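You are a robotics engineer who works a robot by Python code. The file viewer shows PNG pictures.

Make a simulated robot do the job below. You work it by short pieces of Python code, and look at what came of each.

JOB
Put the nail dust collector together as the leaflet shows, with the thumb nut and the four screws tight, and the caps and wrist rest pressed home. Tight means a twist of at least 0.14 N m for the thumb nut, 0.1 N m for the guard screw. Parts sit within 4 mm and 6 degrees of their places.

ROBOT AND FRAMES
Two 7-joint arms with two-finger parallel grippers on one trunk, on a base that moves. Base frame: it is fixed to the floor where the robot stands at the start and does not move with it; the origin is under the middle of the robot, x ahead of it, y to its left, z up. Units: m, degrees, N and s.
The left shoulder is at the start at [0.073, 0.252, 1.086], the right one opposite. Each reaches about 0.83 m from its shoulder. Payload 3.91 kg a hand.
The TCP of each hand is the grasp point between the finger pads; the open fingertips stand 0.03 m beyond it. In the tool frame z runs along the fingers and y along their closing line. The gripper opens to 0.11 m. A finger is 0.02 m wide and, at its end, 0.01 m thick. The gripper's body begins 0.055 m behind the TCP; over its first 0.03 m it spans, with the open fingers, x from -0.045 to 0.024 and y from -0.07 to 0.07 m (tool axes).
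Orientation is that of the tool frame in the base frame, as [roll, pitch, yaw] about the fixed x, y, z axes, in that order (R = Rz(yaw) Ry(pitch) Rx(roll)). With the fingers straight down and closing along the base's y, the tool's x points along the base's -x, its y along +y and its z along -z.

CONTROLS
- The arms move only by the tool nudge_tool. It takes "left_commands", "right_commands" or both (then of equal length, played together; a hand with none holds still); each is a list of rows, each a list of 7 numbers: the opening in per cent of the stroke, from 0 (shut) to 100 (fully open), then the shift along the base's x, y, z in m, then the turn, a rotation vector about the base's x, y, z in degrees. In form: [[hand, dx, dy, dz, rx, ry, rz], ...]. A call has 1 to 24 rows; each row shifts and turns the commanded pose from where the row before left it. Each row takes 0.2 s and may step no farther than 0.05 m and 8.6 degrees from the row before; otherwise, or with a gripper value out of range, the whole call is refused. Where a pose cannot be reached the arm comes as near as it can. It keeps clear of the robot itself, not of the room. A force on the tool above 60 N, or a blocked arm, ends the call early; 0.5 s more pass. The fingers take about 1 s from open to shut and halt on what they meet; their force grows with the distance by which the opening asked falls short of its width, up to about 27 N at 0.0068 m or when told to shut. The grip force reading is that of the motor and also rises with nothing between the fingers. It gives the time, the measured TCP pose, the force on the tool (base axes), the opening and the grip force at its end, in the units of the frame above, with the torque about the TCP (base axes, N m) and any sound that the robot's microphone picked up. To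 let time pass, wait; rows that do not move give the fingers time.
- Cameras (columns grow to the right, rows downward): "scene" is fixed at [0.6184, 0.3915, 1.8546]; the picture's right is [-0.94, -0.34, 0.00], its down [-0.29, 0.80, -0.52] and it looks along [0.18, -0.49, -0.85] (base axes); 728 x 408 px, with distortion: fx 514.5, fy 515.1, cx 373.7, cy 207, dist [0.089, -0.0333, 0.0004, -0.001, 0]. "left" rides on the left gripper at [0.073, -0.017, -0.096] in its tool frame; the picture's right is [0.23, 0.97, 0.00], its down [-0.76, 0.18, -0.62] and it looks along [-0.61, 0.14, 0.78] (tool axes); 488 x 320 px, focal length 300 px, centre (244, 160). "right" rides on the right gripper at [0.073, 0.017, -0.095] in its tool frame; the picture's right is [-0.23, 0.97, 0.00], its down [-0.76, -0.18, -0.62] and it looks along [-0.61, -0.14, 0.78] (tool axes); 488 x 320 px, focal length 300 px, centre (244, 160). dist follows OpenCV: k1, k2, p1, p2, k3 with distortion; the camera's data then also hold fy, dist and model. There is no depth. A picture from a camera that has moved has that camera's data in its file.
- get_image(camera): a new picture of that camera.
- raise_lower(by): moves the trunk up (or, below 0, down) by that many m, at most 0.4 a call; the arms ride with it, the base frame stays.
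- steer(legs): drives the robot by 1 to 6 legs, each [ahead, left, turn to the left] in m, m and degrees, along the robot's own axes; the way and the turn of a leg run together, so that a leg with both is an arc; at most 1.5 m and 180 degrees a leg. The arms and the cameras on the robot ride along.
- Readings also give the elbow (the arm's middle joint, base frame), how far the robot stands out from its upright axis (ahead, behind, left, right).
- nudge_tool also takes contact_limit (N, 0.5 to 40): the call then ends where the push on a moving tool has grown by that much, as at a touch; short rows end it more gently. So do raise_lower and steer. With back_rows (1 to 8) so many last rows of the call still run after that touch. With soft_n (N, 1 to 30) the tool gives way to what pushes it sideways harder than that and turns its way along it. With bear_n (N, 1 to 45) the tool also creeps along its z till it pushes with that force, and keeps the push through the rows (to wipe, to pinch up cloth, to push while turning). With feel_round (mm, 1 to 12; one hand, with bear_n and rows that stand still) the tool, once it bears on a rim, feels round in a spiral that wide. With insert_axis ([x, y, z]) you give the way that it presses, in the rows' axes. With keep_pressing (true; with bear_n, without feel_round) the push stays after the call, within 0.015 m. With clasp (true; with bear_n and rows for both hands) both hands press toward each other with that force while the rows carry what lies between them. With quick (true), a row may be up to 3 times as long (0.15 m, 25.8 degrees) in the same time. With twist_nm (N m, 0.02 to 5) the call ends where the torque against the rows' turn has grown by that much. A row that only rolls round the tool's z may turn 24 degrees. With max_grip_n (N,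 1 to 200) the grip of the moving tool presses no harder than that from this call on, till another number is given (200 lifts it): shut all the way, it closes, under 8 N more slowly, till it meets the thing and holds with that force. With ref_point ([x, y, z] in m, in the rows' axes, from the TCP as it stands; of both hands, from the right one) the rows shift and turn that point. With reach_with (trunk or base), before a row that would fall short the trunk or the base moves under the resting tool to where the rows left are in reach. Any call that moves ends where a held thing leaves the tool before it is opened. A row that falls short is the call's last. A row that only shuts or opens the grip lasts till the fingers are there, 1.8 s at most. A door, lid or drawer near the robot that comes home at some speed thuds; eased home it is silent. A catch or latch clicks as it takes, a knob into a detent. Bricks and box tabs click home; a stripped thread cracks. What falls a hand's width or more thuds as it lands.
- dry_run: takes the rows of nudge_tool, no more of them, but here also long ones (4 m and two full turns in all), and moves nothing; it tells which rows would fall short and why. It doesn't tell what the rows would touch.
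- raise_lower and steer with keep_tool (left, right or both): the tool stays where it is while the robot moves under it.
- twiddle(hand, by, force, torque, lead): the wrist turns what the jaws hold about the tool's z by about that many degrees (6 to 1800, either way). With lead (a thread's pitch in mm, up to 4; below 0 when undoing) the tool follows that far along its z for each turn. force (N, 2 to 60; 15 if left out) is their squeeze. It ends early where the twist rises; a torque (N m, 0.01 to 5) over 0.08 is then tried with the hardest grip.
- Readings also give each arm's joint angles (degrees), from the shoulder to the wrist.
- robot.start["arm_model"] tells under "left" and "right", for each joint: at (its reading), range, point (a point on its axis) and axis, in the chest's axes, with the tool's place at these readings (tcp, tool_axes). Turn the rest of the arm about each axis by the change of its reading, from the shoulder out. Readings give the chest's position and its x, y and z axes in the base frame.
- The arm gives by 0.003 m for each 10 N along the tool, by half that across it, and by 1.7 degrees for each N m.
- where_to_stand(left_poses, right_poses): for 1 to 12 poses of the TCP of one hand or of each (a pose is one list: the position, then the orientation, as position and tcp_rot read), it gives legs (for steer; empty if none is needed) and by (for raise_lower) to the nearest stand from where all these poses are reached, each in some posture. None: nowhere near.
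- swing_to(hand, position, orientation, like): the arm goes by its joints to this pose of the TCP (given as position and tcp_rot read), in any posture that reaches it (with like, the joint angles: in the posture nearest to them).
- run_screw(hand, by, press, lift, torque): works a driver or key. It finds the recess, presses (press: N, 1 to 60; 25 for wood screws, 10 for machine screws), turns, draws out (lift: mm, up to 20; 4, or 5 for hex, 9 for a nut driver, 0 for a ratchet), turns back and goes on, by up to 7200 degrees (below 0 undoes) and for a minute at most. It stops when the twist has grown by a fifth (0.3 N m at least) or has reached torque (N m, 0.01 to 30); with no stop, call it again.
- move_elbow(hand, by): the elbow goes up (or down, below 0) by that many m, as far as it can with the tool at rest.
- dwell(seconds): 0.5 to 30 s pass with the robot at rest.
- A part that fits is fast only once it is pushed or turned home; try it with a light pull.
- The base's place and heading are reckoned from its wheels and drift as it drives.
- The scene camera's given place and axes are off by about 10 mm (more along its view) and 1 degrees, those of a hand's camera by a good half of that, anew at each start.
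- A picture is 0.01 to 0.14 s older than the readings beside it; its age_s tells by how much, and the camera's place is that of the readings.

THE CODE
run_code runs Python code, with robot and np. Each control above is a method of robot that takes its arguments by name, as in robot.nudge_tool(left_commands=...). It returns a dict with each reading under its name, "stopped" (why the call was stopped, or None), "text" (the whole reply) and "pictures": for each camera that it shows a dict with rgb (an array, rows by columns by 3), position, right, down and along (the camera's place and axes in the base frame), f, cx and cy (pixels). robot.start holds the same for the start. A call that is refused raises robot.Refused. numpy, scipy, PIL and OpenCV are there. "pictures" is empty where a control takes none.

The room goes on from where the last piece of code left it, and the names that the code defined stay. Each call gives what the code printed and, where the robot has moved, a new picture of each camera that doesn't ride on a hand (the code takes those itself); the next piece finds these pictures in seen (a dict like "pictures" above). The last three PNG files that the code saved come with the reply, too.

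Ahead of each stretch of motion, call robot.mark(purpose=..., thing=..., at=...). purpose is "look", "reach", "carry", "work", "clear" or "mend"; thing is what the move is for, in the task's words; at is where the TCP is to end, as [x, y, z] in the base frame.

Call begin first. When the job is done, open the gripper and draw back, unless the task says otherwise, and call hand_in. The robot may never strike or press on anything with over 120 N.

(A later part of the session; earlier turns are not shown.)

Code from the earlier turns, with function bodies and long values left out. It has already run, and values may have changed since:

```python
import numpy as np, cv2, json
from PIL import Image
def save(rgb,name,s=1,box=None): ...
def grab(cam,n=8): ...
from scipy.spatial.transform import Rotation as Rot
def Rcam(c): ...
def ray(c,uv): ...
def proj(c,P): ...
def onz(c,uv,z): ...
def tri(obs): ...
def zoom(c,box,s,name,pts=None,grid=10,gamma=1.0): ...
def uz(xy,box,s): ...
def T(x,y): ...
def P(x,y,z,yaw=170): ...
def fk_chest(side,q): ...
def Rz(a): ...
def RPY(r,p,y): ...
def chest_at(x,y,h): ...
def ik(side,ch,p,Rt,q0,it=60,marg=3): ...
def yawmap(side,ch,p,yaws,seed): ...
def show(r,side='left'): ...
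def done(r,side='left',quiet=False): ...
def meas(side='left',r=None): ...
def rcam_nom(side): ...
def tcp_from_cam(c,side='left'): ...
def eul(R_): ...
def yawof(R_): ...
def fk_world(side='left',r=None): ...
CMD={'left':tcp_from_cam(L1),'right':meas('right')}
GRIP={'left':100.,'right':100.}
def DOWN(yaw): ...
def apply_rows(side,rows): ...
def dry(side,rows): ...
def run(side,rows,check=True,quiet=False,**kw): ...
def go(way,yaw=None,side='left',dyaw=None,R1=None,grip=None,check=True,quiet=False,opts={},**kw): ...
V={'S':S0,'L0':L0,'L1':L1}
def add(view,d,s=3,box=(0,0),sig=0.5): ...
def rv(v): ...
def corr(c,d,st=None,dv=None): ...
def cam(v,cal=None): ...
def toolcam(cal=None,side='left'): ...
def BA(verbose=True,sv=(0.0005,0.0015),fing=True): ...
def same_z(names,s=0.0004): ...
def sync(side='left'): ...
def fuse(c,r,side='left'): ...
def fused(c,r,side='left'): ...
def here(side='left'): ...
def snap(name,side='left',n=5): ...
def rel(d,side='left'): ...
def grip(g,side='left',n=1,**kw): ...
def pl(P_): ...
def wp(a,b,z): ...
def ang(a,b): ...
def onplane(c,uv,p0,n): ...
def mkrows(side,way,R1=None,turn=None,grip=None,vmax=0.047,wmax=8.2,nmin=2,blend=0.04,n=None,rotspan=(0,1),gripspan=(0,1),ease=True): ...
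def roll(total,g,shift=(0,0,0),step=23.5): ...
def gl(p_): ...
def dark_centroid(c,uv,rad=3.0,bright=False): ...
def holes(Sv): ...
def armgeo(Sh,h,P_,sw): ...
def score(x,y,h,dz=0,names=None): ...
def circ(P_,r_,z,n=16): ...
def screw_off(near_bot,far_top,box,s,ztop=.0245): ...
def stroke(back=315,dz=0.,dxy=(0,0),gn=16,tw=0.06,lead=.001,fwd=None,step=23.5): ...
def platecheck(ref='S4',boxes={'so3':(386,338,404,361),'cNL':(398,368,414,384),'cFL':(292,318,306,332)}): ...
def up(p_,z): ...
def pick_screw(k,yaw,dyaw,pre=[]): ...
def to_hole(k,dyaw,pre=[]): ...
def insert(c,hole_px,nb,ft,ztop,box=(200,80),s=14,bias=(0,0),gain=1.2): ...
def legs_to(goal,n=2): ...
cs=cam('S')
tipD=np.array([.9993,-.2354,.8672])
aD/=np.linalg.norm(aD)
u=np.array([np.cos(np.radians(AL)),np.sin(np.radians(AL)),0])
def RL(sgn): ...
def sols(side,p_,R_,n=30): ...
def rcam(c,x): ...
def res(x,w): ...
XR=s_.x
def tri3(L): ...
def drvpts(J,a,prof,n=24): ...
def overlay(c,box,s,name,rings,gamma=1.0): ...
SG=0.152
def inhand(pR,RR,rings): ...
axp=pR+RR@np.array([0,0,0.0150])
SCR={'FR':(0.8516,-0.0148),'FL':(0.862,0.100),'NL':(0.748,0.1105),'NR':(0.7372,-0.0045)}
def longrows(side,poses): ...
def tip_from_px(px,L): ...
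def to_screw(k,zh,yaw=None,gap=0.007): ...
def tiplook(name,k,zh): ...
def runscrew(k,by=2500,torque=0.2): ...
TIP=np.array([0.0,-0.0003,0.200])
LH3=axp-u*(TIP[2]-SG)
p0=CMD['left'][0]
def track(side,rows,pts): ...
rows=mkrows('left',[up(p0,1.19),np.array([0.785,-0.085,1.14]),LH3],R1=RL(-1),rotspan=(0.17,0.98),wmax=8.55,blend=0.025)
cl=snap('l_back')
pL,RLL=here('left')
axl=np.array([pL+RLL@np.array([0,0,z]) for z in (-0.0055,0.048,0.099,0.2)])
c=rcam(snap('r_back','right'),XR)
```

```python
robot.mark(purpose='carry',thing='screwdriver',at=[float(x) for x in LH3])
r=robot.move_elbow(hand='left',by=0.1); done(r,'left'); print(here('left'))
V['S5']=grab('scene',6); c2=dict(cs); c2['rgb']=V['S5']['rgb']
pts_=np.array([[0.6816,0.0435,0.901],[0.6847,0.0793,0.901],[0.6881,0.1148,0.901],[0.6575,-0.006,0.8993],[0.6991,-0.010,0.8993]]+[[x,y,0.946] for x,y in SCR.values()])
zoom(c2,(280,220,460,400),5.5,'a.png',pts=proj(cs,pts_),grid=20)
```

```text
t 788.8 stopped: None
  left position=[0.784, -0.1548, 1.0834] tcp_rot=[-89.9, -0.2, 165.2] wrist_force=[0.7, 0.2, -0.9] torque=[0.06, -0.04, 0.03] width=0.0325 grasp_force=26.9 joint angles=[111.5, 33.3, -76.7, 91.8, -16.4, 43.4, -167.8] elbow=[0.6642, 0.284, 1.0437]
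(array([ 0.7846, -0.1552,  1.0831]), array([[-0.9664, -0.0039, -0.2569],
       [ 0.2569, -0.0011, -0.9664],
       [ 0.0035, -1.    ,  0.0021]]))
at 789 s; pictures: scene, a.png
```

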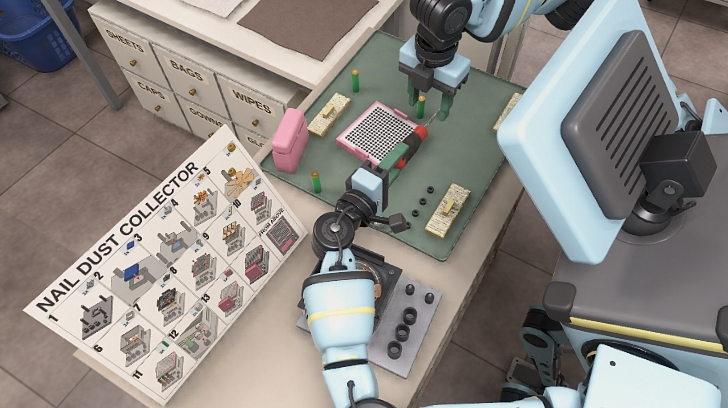

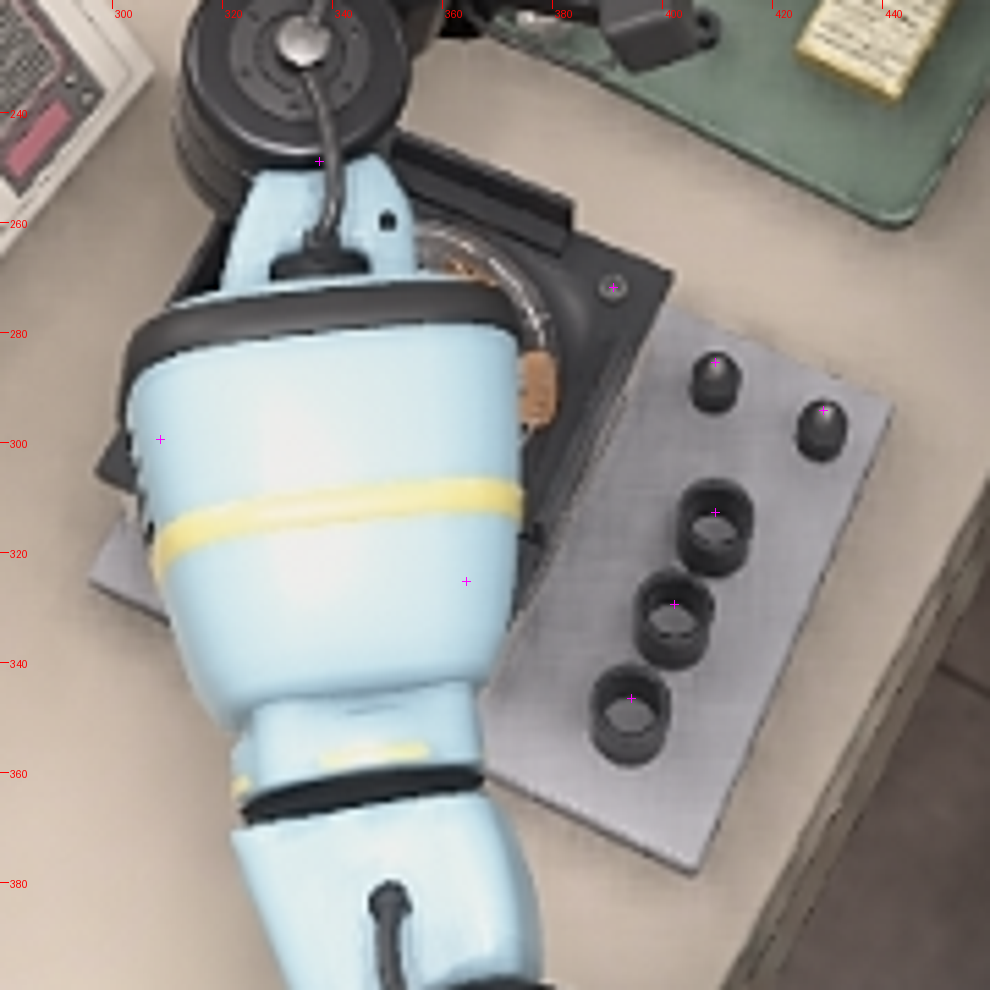

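```python
pL,RLL=here('left'); axp2=pL+RLL@np.array([0,0,TIP[2]-SG]); RH2=axp2+np.array([0,0,0.0178]); print(RH2)
robot.mark(purpose='reach',thing='screwdriver',at=[float(x) for x in RH2])
r=go([up(RH2,1.15),RH2],side='right',vmax=0.022,blend=0.02)
pR,RR=here('right'); print('axis in right tool',RR.T@(axp2-pR))
c=rcam(snap('r_back2','right'),XR); zoom(c,(100,0,380,230),4,'b.png',pts=proj(c,np.array([pL+RLL@np.array([0,0,z]) for z in (0.048,0.074,0.099)])),grid=20)
```

```text
[ 0.7722 -0.2016  1.101 ]
t 790.7 stopped: None
  right position=[0.7732, -0.2027, 1.1028] tcp_rot=[179.9, -0.2, -105.2] wrist_force=[-0.1, 0.4, 0.6] torque=[0.0, -0.01, 0.01] width=0.0548 grasp_force=0.1 joint angles=[149.3, 17.8, -95.2, 81.6, 116.4, -97.8, -15.5] elbow=[0.5933, -0.4485, 1.2387]
  >> right joints allow a turn about the tool's z of: [200.0, -160.0]
  cam-tcp [ 0.7726 -0.2027  1.1023] yaw 254.7 minus cmd mm [ 0.4 -1.1  1.2] deg [-0.19  0.18 -0.27]
axis in right tool [-0.001   0.0006  0.019 ]
at 791 s; pictures: scene, b.png
```

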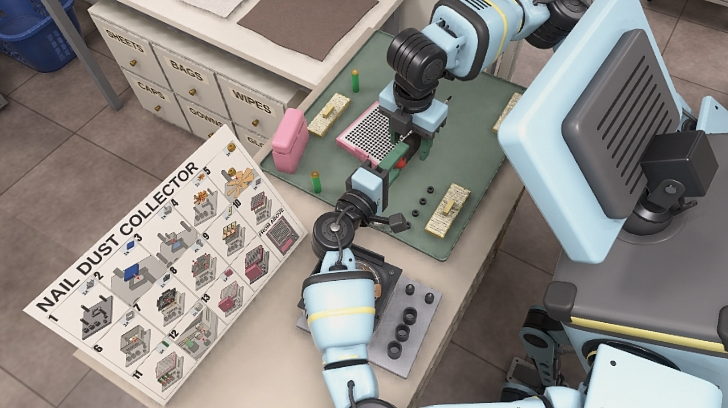

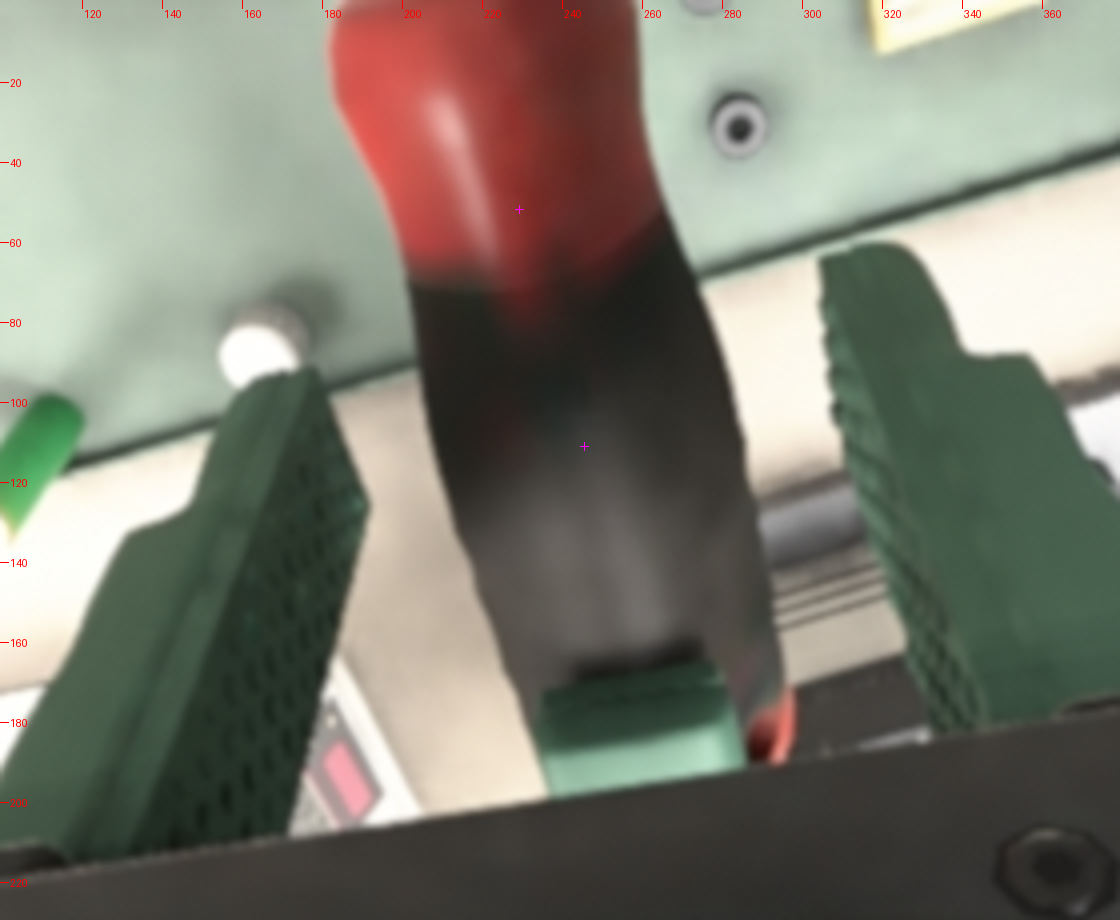

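```python
rows=[[50.,0.0003,0.0012,-0.0025,0,0,0],[0.,0,0,0,0,0,0],[0.,0,0,0,0,0,0]]
r=run('right',rows,max_grip_n=200); show(r,'left')
pR,RR=here('right'); pL,RLL=here('left'); AXR=RR.T@(pL+RLL@np.array([0,0,TIP[2]-SG])-pR); print('axis in right tool',AXR, RR.T@RLL[:,2])
c=rcam(snap('r_back3','right'),XR); zoom(c,(100,0,380,230),4,'b.png',grid=20)
```

```text
t 791.8 stopped: None
  right position=[0.7732, -0.201, 1.0991] tcp_rot=[179.9, -0.1, -104.8] wrist_force=[-2.1, 1.2, 0.2] torque=[-0.03, 0.11, 0.09] width=0.0328 grasp_force=27.5 joint angles=[148.9, 17.8, -95.1, 81.9, 116.2, -97.5, -15.7] elbow=[0.5985, -0.4493, 1.2359]
  >> right joints allow a turn about the tool's z of: [200.0, -160.0]
  cam-tcp [ 0.7733 -0.2006  1.0989] yaw 255.2 minus cmd mm [ 0.8 -0.2  0.4] deg [-0.08  0.21  0.18]
t 791.8 stopped: None
  left position=[0.7861, -0.1549, 1.0851] tcp_rot=[-90.0, -0.1, 165.3] wrist_force=[2.3, -1.0, -1.1] torque=[0.1, -0.08, 0.05] width=0.0325 grasp_force=27.0 joint angles=[111.3, 33.3, -76.6, 91.6, -16.6, 43.5, -167.9] elbow=[0.6657, 0.2835, 1.0438]
  >> right joints allow a turn about the tool's z of: [200.0, -160.0]
axis in right tool [ 0.001  -0.0002  0.0141] [ 1.     -0.0003  0.0015]
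at 792 s; pictures: scene, b.png
```

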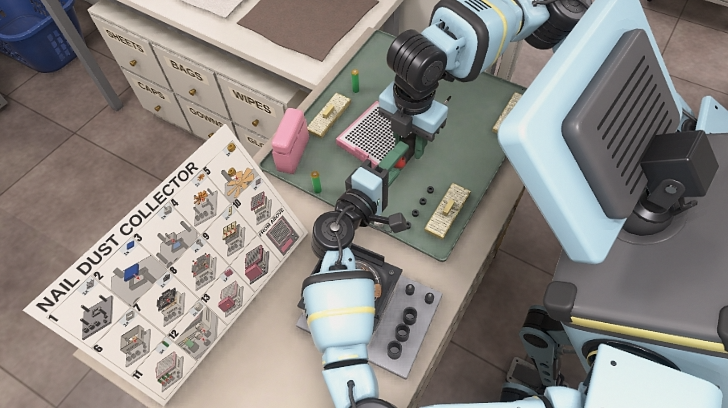

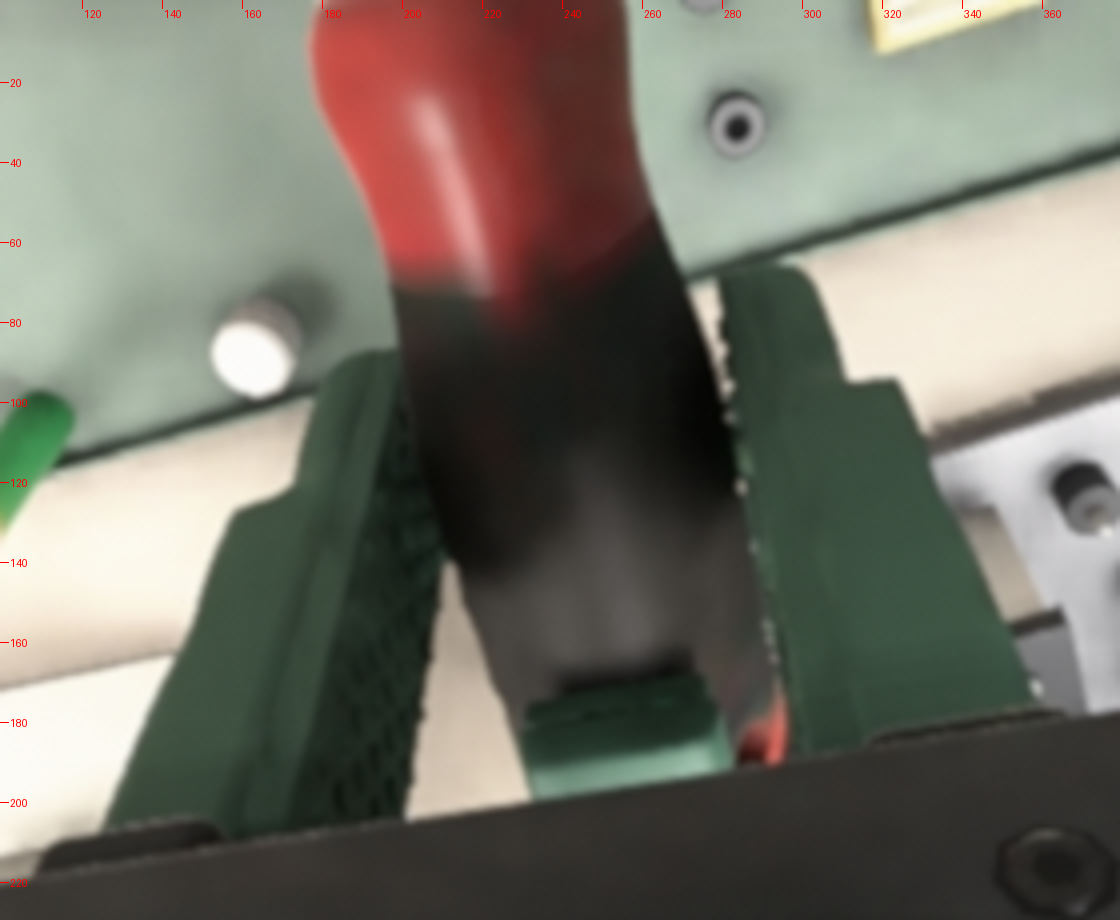

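```python
CMD['left']=(here('left')[0],RL(-1)); p0=CMD['left'][0]
LW=np.array([0.745,0.0,1.06])
robot.mark(purpose='clear',thing='screwdriver',at=[float(x) for x in LW])
rows=[[47.,0,0,0,0,0,0]]; GRIP['left']=47.
rows+=mkrows('left',[p0-u*0.085,LW],R1=DOWN(260),rotspan=(0.22,1),wmax=8.5,blend=0.03,grip=35,gripspan=(0.4,1)); print(len(rows))
print(np.round(track('left',rows,[(0,0,0.03),(0.073,-0.017,-0.096)])[::2],3))
r=run('left',rows); show(r,'right')
cl=snap('l_guard8'); zoom(cl,(0,0,488,320),2.2,'a.png',grid=50,pts=proj(cl,np.array([[x,y,0.946] for x,y in SCR.values()])))
```

```text
24
[[ 0.778 -0.184  1.085  0.74  -0.044  1.102]
 [ 0.78  -0.177  1.085  0.742 -0.036  1.102]
 [ 0.784 -0.159  1.085  0.747 -0.019  1.102]
 [ 0.79  -0.142  1.084  0.747 -0.004  1.109]
 [ 0.799 -0.124  1.078  0.739 -0.003  1.135]
 [ 0.803 -0.104  1.071  0.733 -0.007  1.157]
 [ 0.799 -0.084  1.063  0.727 -0.018  1.173]
 [ 0.789 -0.065  1.053  0.724 -0.034  1.181]
 [ 0.777 -0.046  1.045  0.727 -0.05   1.182]
 [ 0.764 -0.026  1.037  0.734 -0.064  1.176]
 [ 0.751 -0.008  1.032  0.744 -0.073  1.163]
 [ 0.745 -0.001  1.03   0.749 -0.075  1.157]]
t 797.0 stopped: None
  left position=[0.7458, 0.0009, 1.06] tcp_rot=[-179.7, 0.0, -100.0] wrist_force=[0.0, -0.1, -0.2] torque=[-0.01, 0.01, 0.01] width=0.0397 grasp_force=0.0 joint angles=[152.1, 33.0, -101.1, 103.3, -63.6, 90.5, -27.1] elbow=[0.6276, 0.2852, 1.2339]
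  >> left joints allow a turn about the tool's z of: [150.0, -210.0]
  cam-tcp [0.7456 0.0008 1.0594] yaw 260.0 minus cmd mm [ 0.6  0.8 -0.6] deg [ 0.01 -0.34 -0.01]
t 797.0 stopped: None
  right position=[0.7737, -0.2009, 1.0991] tcp_rot=[-180.0, 0.0, -105.1] wrist_force=[0.7, -1.3, -0.3] torque=[0.02, 0.0, 0.0] width=0.0328 grasp_force=27.3 joint angles=[149.9, 17.7, -96.3, 81.8, 117.0, -96.7, -16.0] elbow=[0.5917, -0.4478, 1.2401]
  >> left joints allow a turn about the tool's z of: [150.0, -210.0]
at 797 s; pictures: scene, a.png
```

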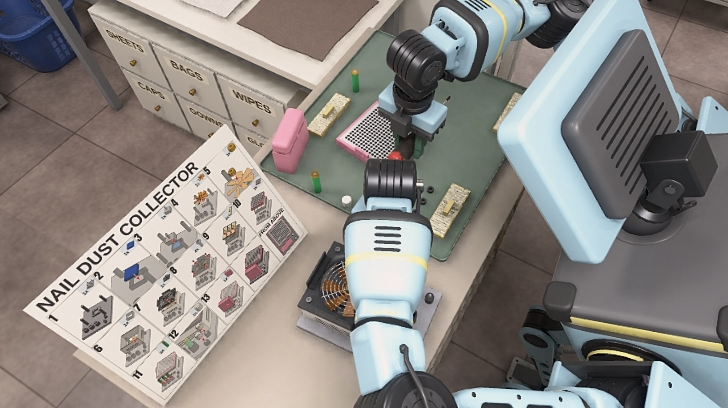

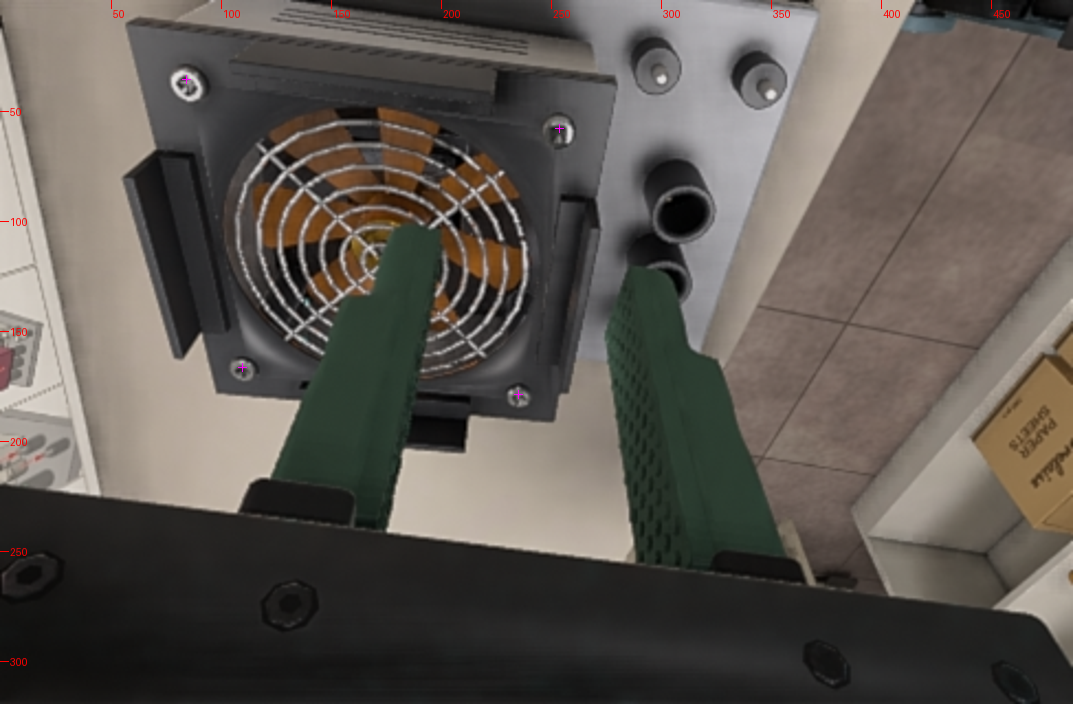

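```python
cl=snap('l_guard8',n=10); ims=[]
for k,(x,y) in SCR.items():
    q=proj(cl,np.array([[x,y,0.9423],[x,y,0.946]])); x0,y0=np.round(q[1]).astype(int)
    zoom(cl,(x0-14,y0-14,x0+14,y0+14),18,'x.png',pts=q,grid=0,gamma=0.7); ims.append(Image.open('x.png').copy()); print(k,q.round(1).tolist())
W_=Image.new('RGB',(504*2,504*2))
for i,im in enumerate(ims): W_.paste(im,(504*(i%2),504*(i//2)))
W_.save('a.png')
import os; os.remove('x.png')
```

```text
FR [[86.5, 34.1], [84.3, 35.8]]
FL [[111.3, 163.9], [109.9, 166.4]]
NL [[235.2, 176.2], [235.1, 178.8]]
NR [[253.8, 55.9], [253.9, 57.8]]
at 797 s; pictures: a.png
```

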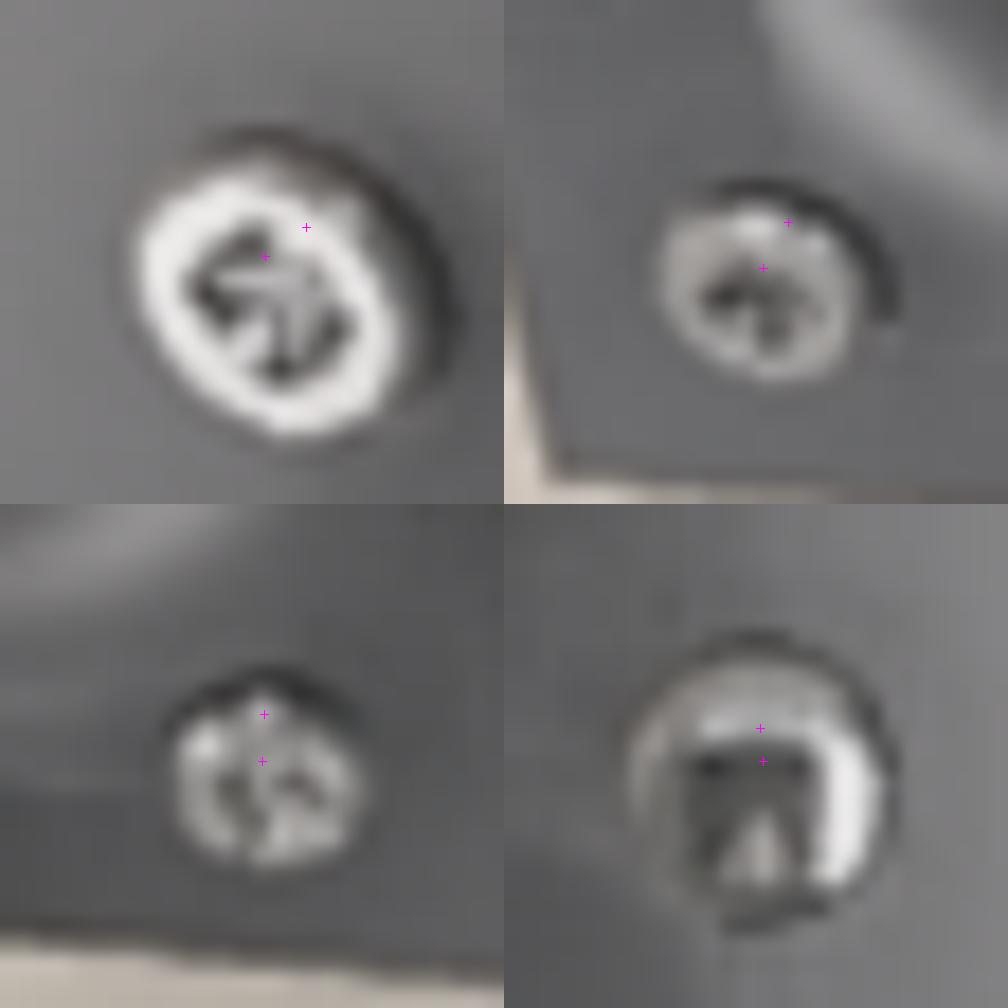

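```python
xr=np.array([0.981,-0.1935,0])*np.cos(np.radians(2.8))+np.array([0,0,-np.sin(np.radians(2.8))]); xr/=np.linalg.norm(xr)
zr2=np.array([0,0,-1.])-xr*(-xr[2]); zr2/=np.linalg.norm(zr2); RP4=np.stack([xr,np.cross(zr2,xr),zr2],1)
PD=np.array([0.8515,-0.2062,0.8945])
robot.mark(purpose='carry',thing='screwdriver',at=[float(x) for x in PD])
r=go([up(PD,0.99),up(PD,0.903)],side='right',R1=RP4,rotspan=(0,0.72),vmax=0.035,blend=0.06)
r=go([up(PD,0.8915)],side='right',vmax=0.003,ease=False,opts=dict(contact_limit=2.5))
c=rcam(snap('r_down','right'),XR); zoom(c,(60,0,420,230),3,'b.png',grid=20)
```

```text
t 801.2 stopped: None
  right position=[0.8523, -0.2076, 0.9041] tcp_rot=[179.7, 2.9, -11.4] wrist_force=[0.3, 0.3, -0.2] torque=[0.03, 0.04, -0.01] width=0.0328 grasp_force=27.0 joint angles=[126.3, 12.9, -96.5, 68.5, 99.1, -88.5, -118.8] elbow=[0.639, -0.4228, 1.108]
  >> right joints allow a turn about the tool's z of: [310.0, -50.0]
  cam-tcp [ 0.8521 -0.2077  0.9049] yaw 348.6 minus cmd mm [ 0.6 -1.5  1.9] deg [-0.21  0.11 -0.2 ]
t 802.6 stopped: stopped in row 4 (right hand): the force on the tool changed by as much as was asked; the commanded pose now lies on the row's line, as far along as the tool got
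  right position=[0.8518, -0.2066, 0.8968] tcp_rot=[179.9, 2.9, -11.4] wrist_force=[0.7, 0.5, 0.3] torque=[0.0, 0.04, 0.0] width=0.0328 grasp_force=26.9 joint angles=[125.4, 12.9, -96.5, 68.5, 98.4, -87.9, -118.7] elbow=[0.6409, -0.4245, 1.0996]
  >> right joints allow a turn about the tool's z of: [310.0, -50.0] | stopped in row 4 (right hand): the force on the tool changed by as much as was asked; the commanded pose now lies on the row's line, as far along as the tool got
  cam-tcp [ 0.8515 -0.207   0.8966] yaw 348.6 minus cmd mm [ 0.  -0.8  5.1] deg [-0.12  0.05 -0.21]
at 803 s; pictures: scene, b.png
```

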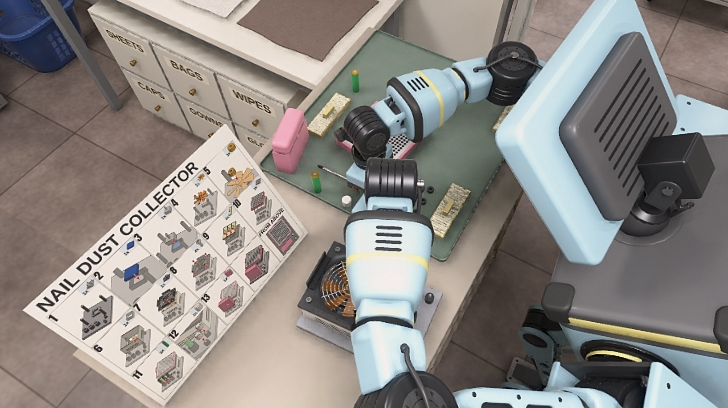

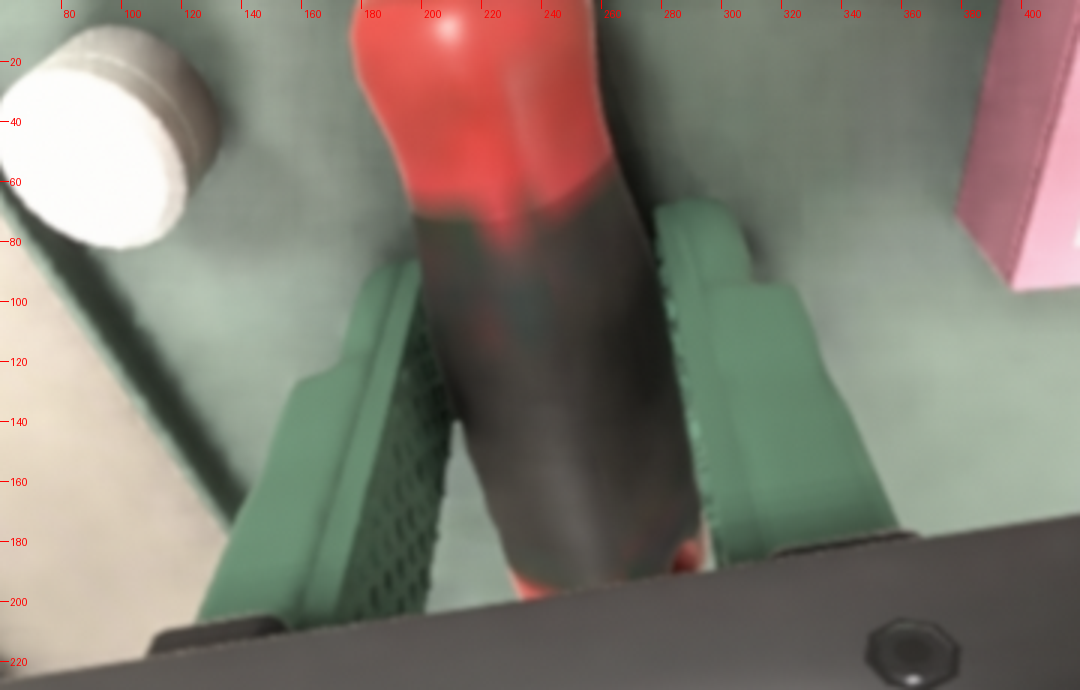

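```python
print(robot.start['text'])
print(list(V.keys()))
Image.fromarray(np.clip(robot.start['pictures']['scene']['rgb'],0,255).astype(np.uint8)).resize((1456,816),Image.BICUBIC).save('a.png')
Image.fromarray(np.clip(robot.start['pictures']['right']['rgb'],0,255).astype(np.uint8)).resize((976,640),Image.BICUBIC).save('b.png')
```

```text
time_s: 0.0
left_position: [0.4706, 0.1012, 1.1683]
left_tcp_rot: [180.0, 0.1, 179.9]
left_wrist_force: [-0.7, 0.0, -0.2]
left_torque: [-0.04, 0.0, -0.02]
left_width: 0.1101
left_grasp_force: 0.0
left_joint angles: [143.8, 22.8, -73.4, 87.1, -67.9, 115.2, -107.4]
left_elbow: [0.3619, 0.3547, 1.218]
right_position: [0.335, -0.2705, 1.2083]
right_tcp_rot: [180.0, 0.1, -179.8]
right_wrist_force: [0.3, 1.1, 0.3]
right_torque: [0.02, -0.01, 0.02]
right_width: 0.1101
right_grasp_force: 0.1
right_joint angles: [27.7, 135.5, 41.0, 112.1, 145.5, -96.9, 44.5]
right_elbow: [0.1099, -0.4692, 1.3363]
trunk travel left (down, up): [-0.35, 0.164]
robot x, y, heading: [-0.0009, -0.0013, 0.1]
stands out: [0.517, 0.306, 0.428, 0.552]
chest position: [0.0561, -0.0003, 1.0963]
chest axes: [[0.8595, 0.0, -0.5112], [0.0, 1.0, 0.0], [0.5112, 0.0, 0.8595]]
['S', 'L0', 'L1', 'L2', 'L3', 'L4', 'L5', 'L6', 'L7', 'L8', 'L9', 'L10', 'L11', 'L12', 'L13', 'L14', 'L15', 'L16', 'L17', 'L18', 'L19', 'S2', 'L20', 'L21', 'L22', 'L23', 'L24', 'L25', 'L26', 'L27', 'L28', 'L29', 'L30', 'L31', 'L32', 'S3', 'L33', 'S4', 'L34', 'L35', 'S5', 'L36', 'L37', 'S6', 'L38', 'L39', 'S7', 'L40', 'S8', 'S9', 'L41', 'L42', 'S10', 'L43', 'L44', 'L45', 'L46', 'L47', 'L48', 'L49', 'L50', 'L51', 'L54', 'L55', 'L56', 'L57', 'L58', 'S11', 'L59', 'L60', 'L61', 'L62', 'S12', 'L63', 'L64', 'L65', 'L66', 'L67', 'L68', 'L69', 'L70', 'L71', 'L72', 'R1', 'L73', 'r_hov2', 'r_pp', 'r_grip', 'r_ho', 'l_ho',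 'r_pp3', 'r_grip3', 'l_g3', 'r_lift3', 'l_l3', 'r_ho2', 'l_ho2', 'l_ho3', 'l_ho4', 't_FR', 'Sx', 't_FR2', 't_NL', 't_NL2', 't_FL', 't_FL2', 't_NR', 't_NR2', 'l_back', 'r_back', 'r_back2', 'r_back3', 'l_guard8', 'r_down']
at 803 s; pictures: a.png, b.png
```

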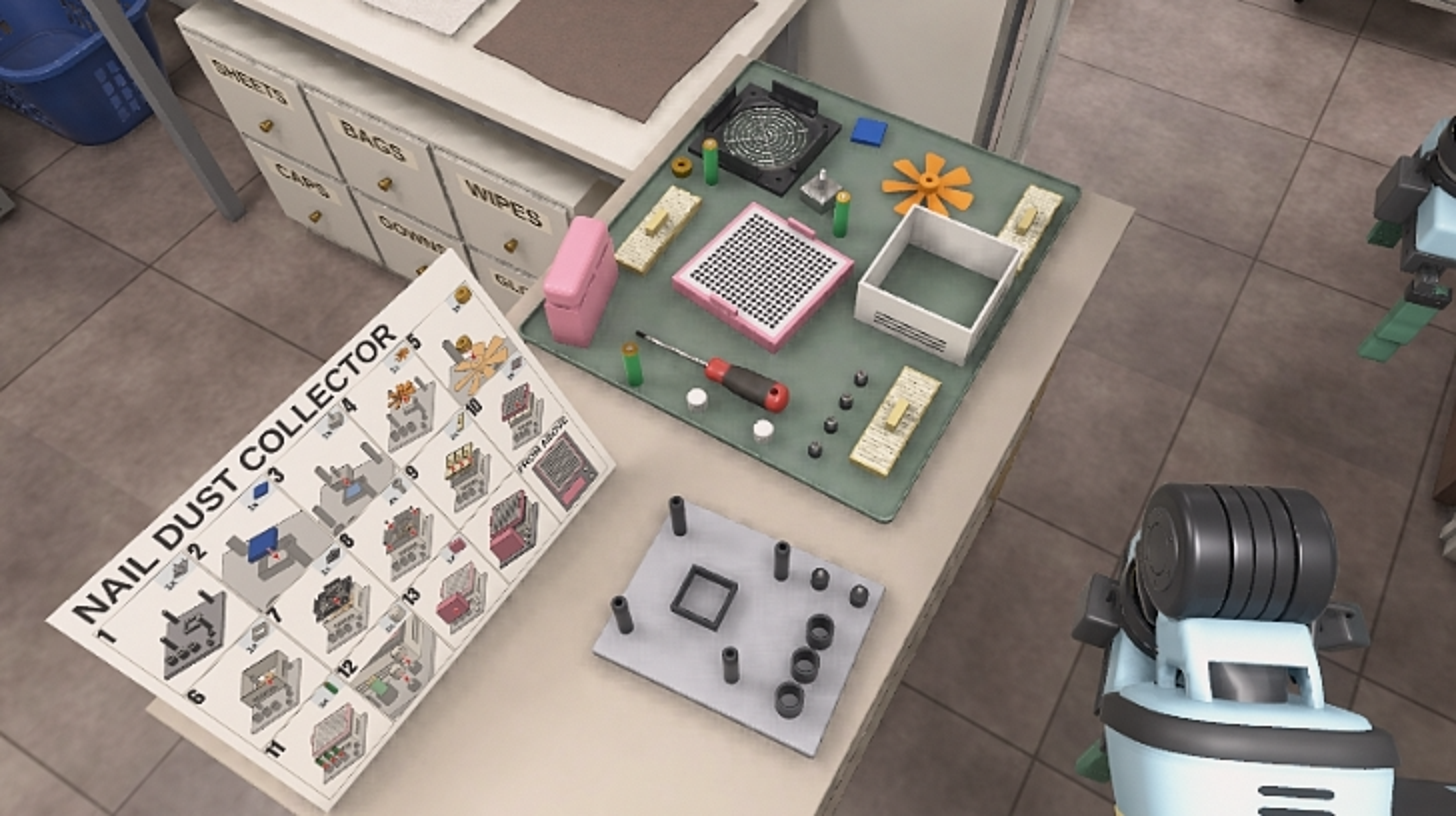

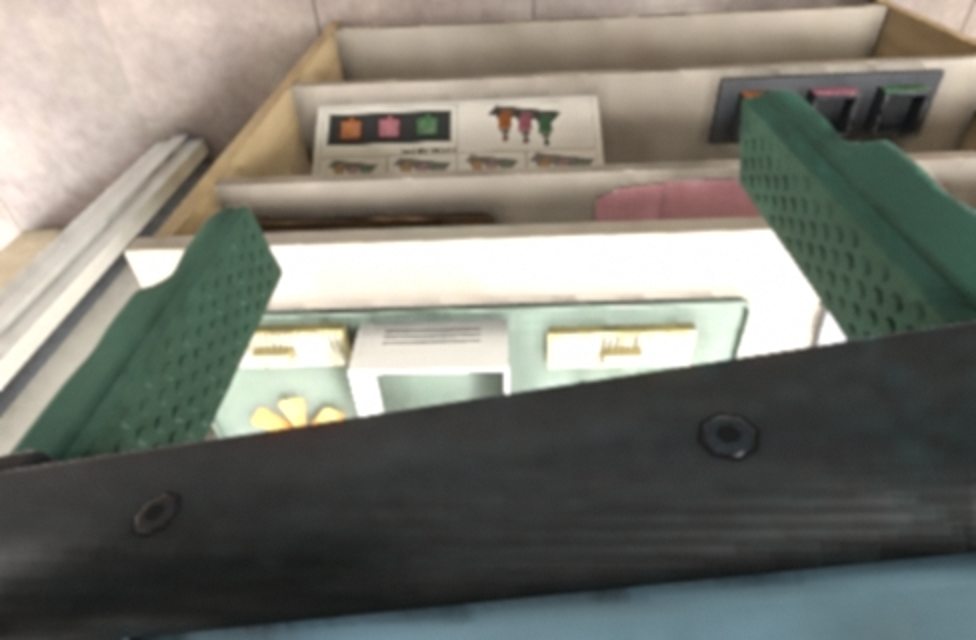

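```python
e1=onz(cs,(1133/2,205/2),0.86); e2=onz(cs,(745/2,55/2),0.86); print(e1,e2)
for px in [(1030,165),(1075,0),(985,145),(1020,0)]:
    print(px,[np.round(onz(cs,np.array(px)/2,z),3).tolist() for z in (0.0,0.5,0.86,1.0,1.1)])
RPK=np.array([0.53,-0.49,1.08])
p0=CMD['right'][0]
rows=mkrows('right',[up(p0,1.0),np.array([0.68,-0.36,1.06]),RPK],R1=DOWN(335),rotspan=(0.2,1),blend=0.06)
print(len(rows),dry('right',rows))
s_=[o for o in sols('right',RPK,DOWN(335),n=30) if o[0][5]<0]
for o in s_[:8]: print(np.round(o[0]).tolist(),np.round(o[1],2).tolist(),round(o[2],1))
```

```text
[ 0.4856 -0.6377  0.86  ] [ 1.0469 -0.7382  0.86  ]
(1030, 165) [[0.622, -1.58, 0.0], [0.622, -1.047, 0.5], [0.622, -0.664, 0.86], [0.622, -0.515, 1.0], [0.622, -0.408, 1.1]]
(1075, 0) [[0.643, -2.222, 0.0], [0.637, -1.516, 0.5], [0.633, -1.007, 0.86], [0.631, -0.809, 1.0], [0.63, -0.668, 1.1]]
(985, 145) [[0.741, -1.61, 0.0], [0.709, -1.07, 0.5], [0.686, -0.68, 0.86], [0.677, -0.529, 1.0], [0.67, -0.42, 1.1]]
(1020, 0) [[0.783, -2.175, -0.0], [0.739, -1.481, 0.5], [0.708, -0.982, 0.86], [0.696, -0.788, 1.0], [0.687, -0.649, 1.1]]
15 every row is in reach
[52.0, 125.0, 1.0, 132.0, 131.0, -86.0, -126.0] [0.25, -0.62, 1.27] 12.3
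[40.0, 103.0, 25.0, 132.0, 123.0, -105.0, -112.0] [0.3, -0.67, 1.18] 10.1
[51.0, 139.0, -6.0, 132.0, 138.0, -75.0, -137.0] [0.24, -0.57, 1.33] 8.3
at 803 s; pictures: scene
```

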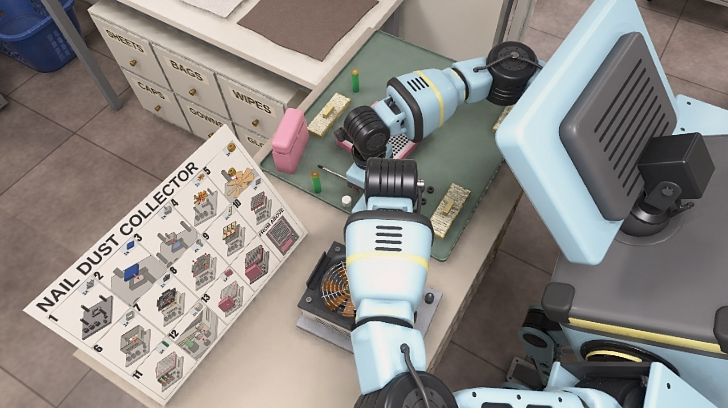

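```python
robot.mark(purpose='clear',thing='screwdriver',at=[float(x) for x in RPK])
rows=[[28.,0,0,0,0,0,0],[34.,0,0,0,0,0,0],[40.,0,0,0,0,0,0],[40.,0,0,0,0,0,0]]; GRIP['right']=40.
rows+=mkrows('right',[up(p0,1.0),np.array([0.68,-0.36,1.06]),RPK],R1=DOWN(335),rotspan=(0.2,1),blend=0.05)
r=run('right',rows)
V['S6']=grab('scene',8); c2=dict(cs); c2['rgb']=V['S6']['rgb']
old=np.array([tipD+aD*s for s in (0,0.101,0.127,0.2055)])
zoom(c2,(260,60,500,270),4.4,'a.png',pts=proj(cs,old),grid=20)
```

```text
t 807.1 stopped: None
  right position=[0.5303, -0.4902, 1.0802] tcp_rot=[-179.8, -0.1, -25.0] wrist_force=[-0.1, 0.6, 1.1] torque=[-0.02, -0.01, 0.01] width=0.0441 grasp_force=0.0 joint angles=[159.7, 84.2, -88.5, 131.6, 121.7, -115.7, -105.2] elbow=[0.3357, -0.6793, 1.1189]
  >> right joints allow a turn about the tool's z of: [270.0, -60.0]
  cam-tcp [ 0.53   -0.4911  1.0801] yaw 335.0 minus cmd mm [-0.  -1.1  0.1] deg [ 0.12 -0.26 -0.01]
at 807 s; pictures: scene, a.png
```

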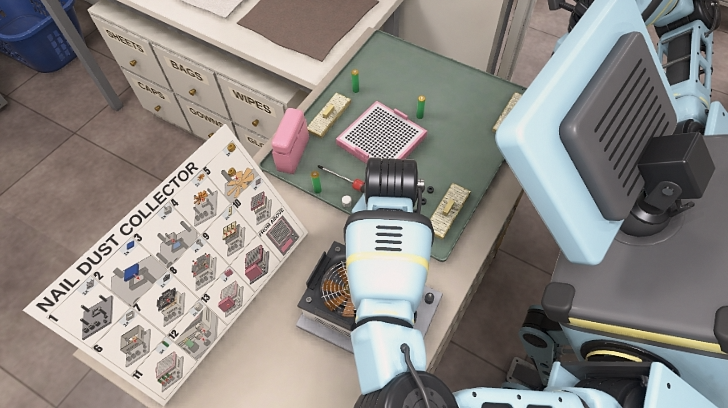

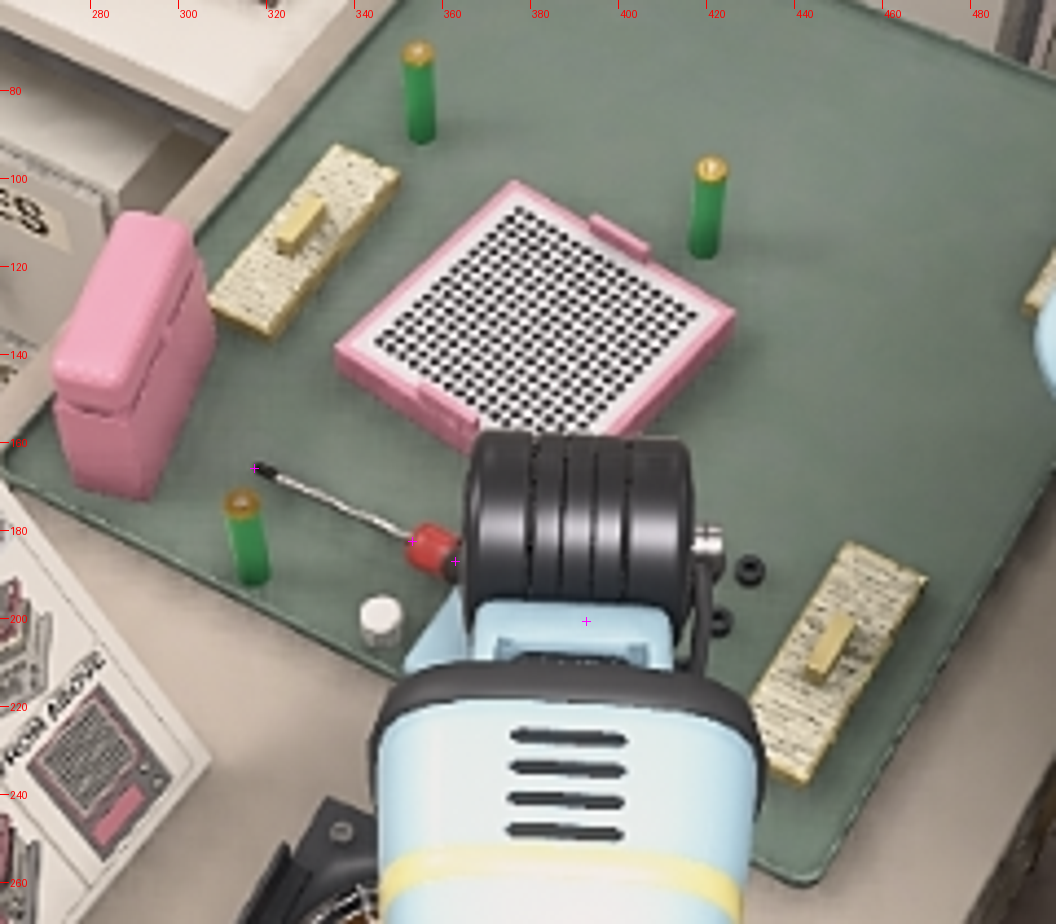

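```python
V['S7']=grab('scene',24); c2=dict(cs); c2['rgb']=V['S7']['rgb']
zoom(c2,(205,170,315,295),9,'a.png',grid=0)
# which stored left views see the leaflet's step 9?
P9=np.array([1.045,0.07,0.96]); out=[]
for k,v in V.items():
    if k[0] in 'Ll' or k.startswith('t_'):
        try:
            c_=cam(v); d_=(P9-c_['position'])@c_['along']; q=proj(c_,P9)[0]
            if d_>0 and 0<q[0]<488 and 0<q[1]<240: out.append((round(float(d_),3),k,q.round().tolist()))
        except Exception as e: pass
print(sorted(out)[:15])
```

```text
[(0.291, 't_FL2', [55.0, 80.0]), (0.311, 't_FR', [50.0, 91.0])]
at 807 s; pictures: a.png
```

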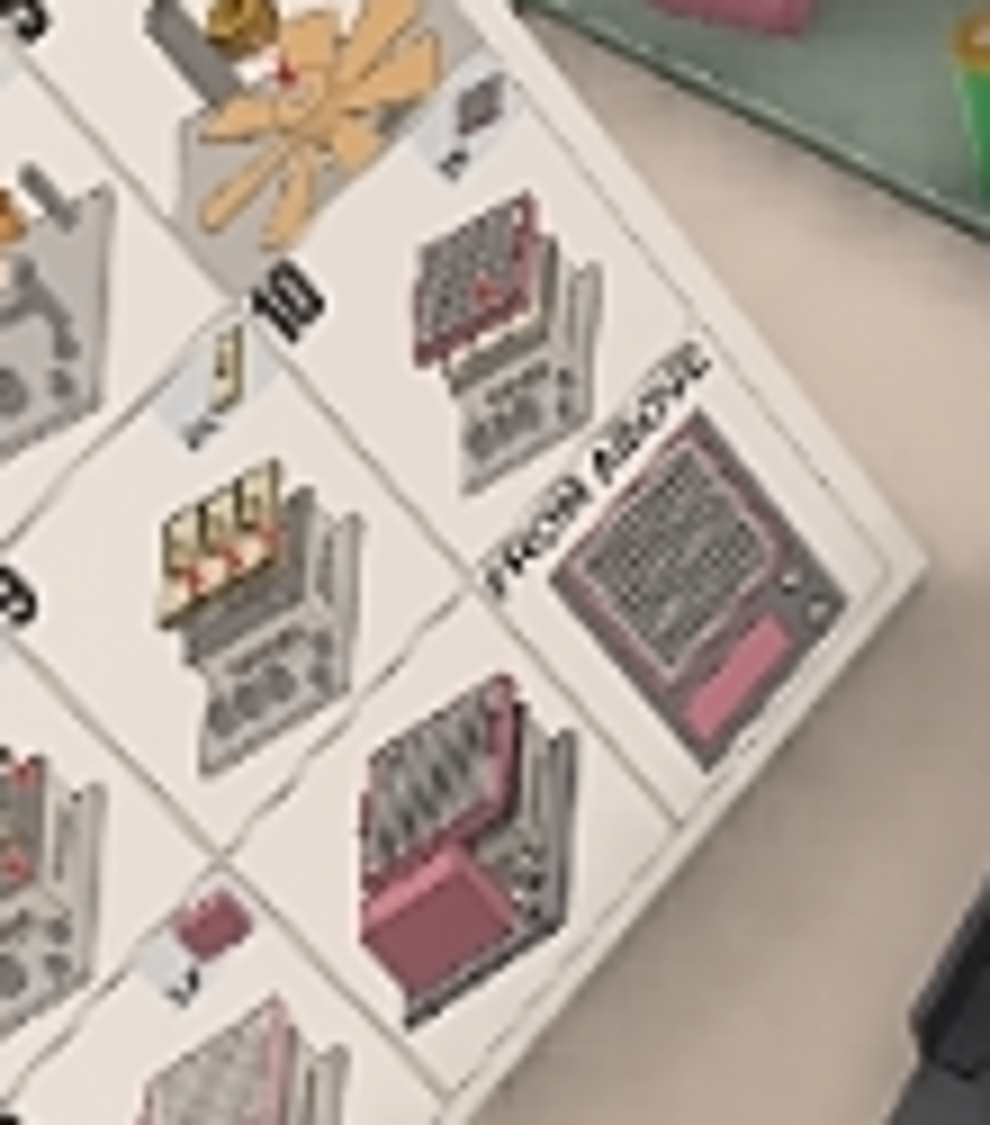

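```python
for k,f in (('t_FL2','a.png'),('t_FR','b.png')):
    a=np.clip(V[k]['rgb'],0,255).astype(np.uint8)
    im=Image.fromarray(a).crop((0,0,200,240)).rotate(-90,expand=True); im.resize((im.width*5,im.height*5),Image.BICUBIC).save(f)
```

```text
at 807 s; pictures: a.png, b.png
```

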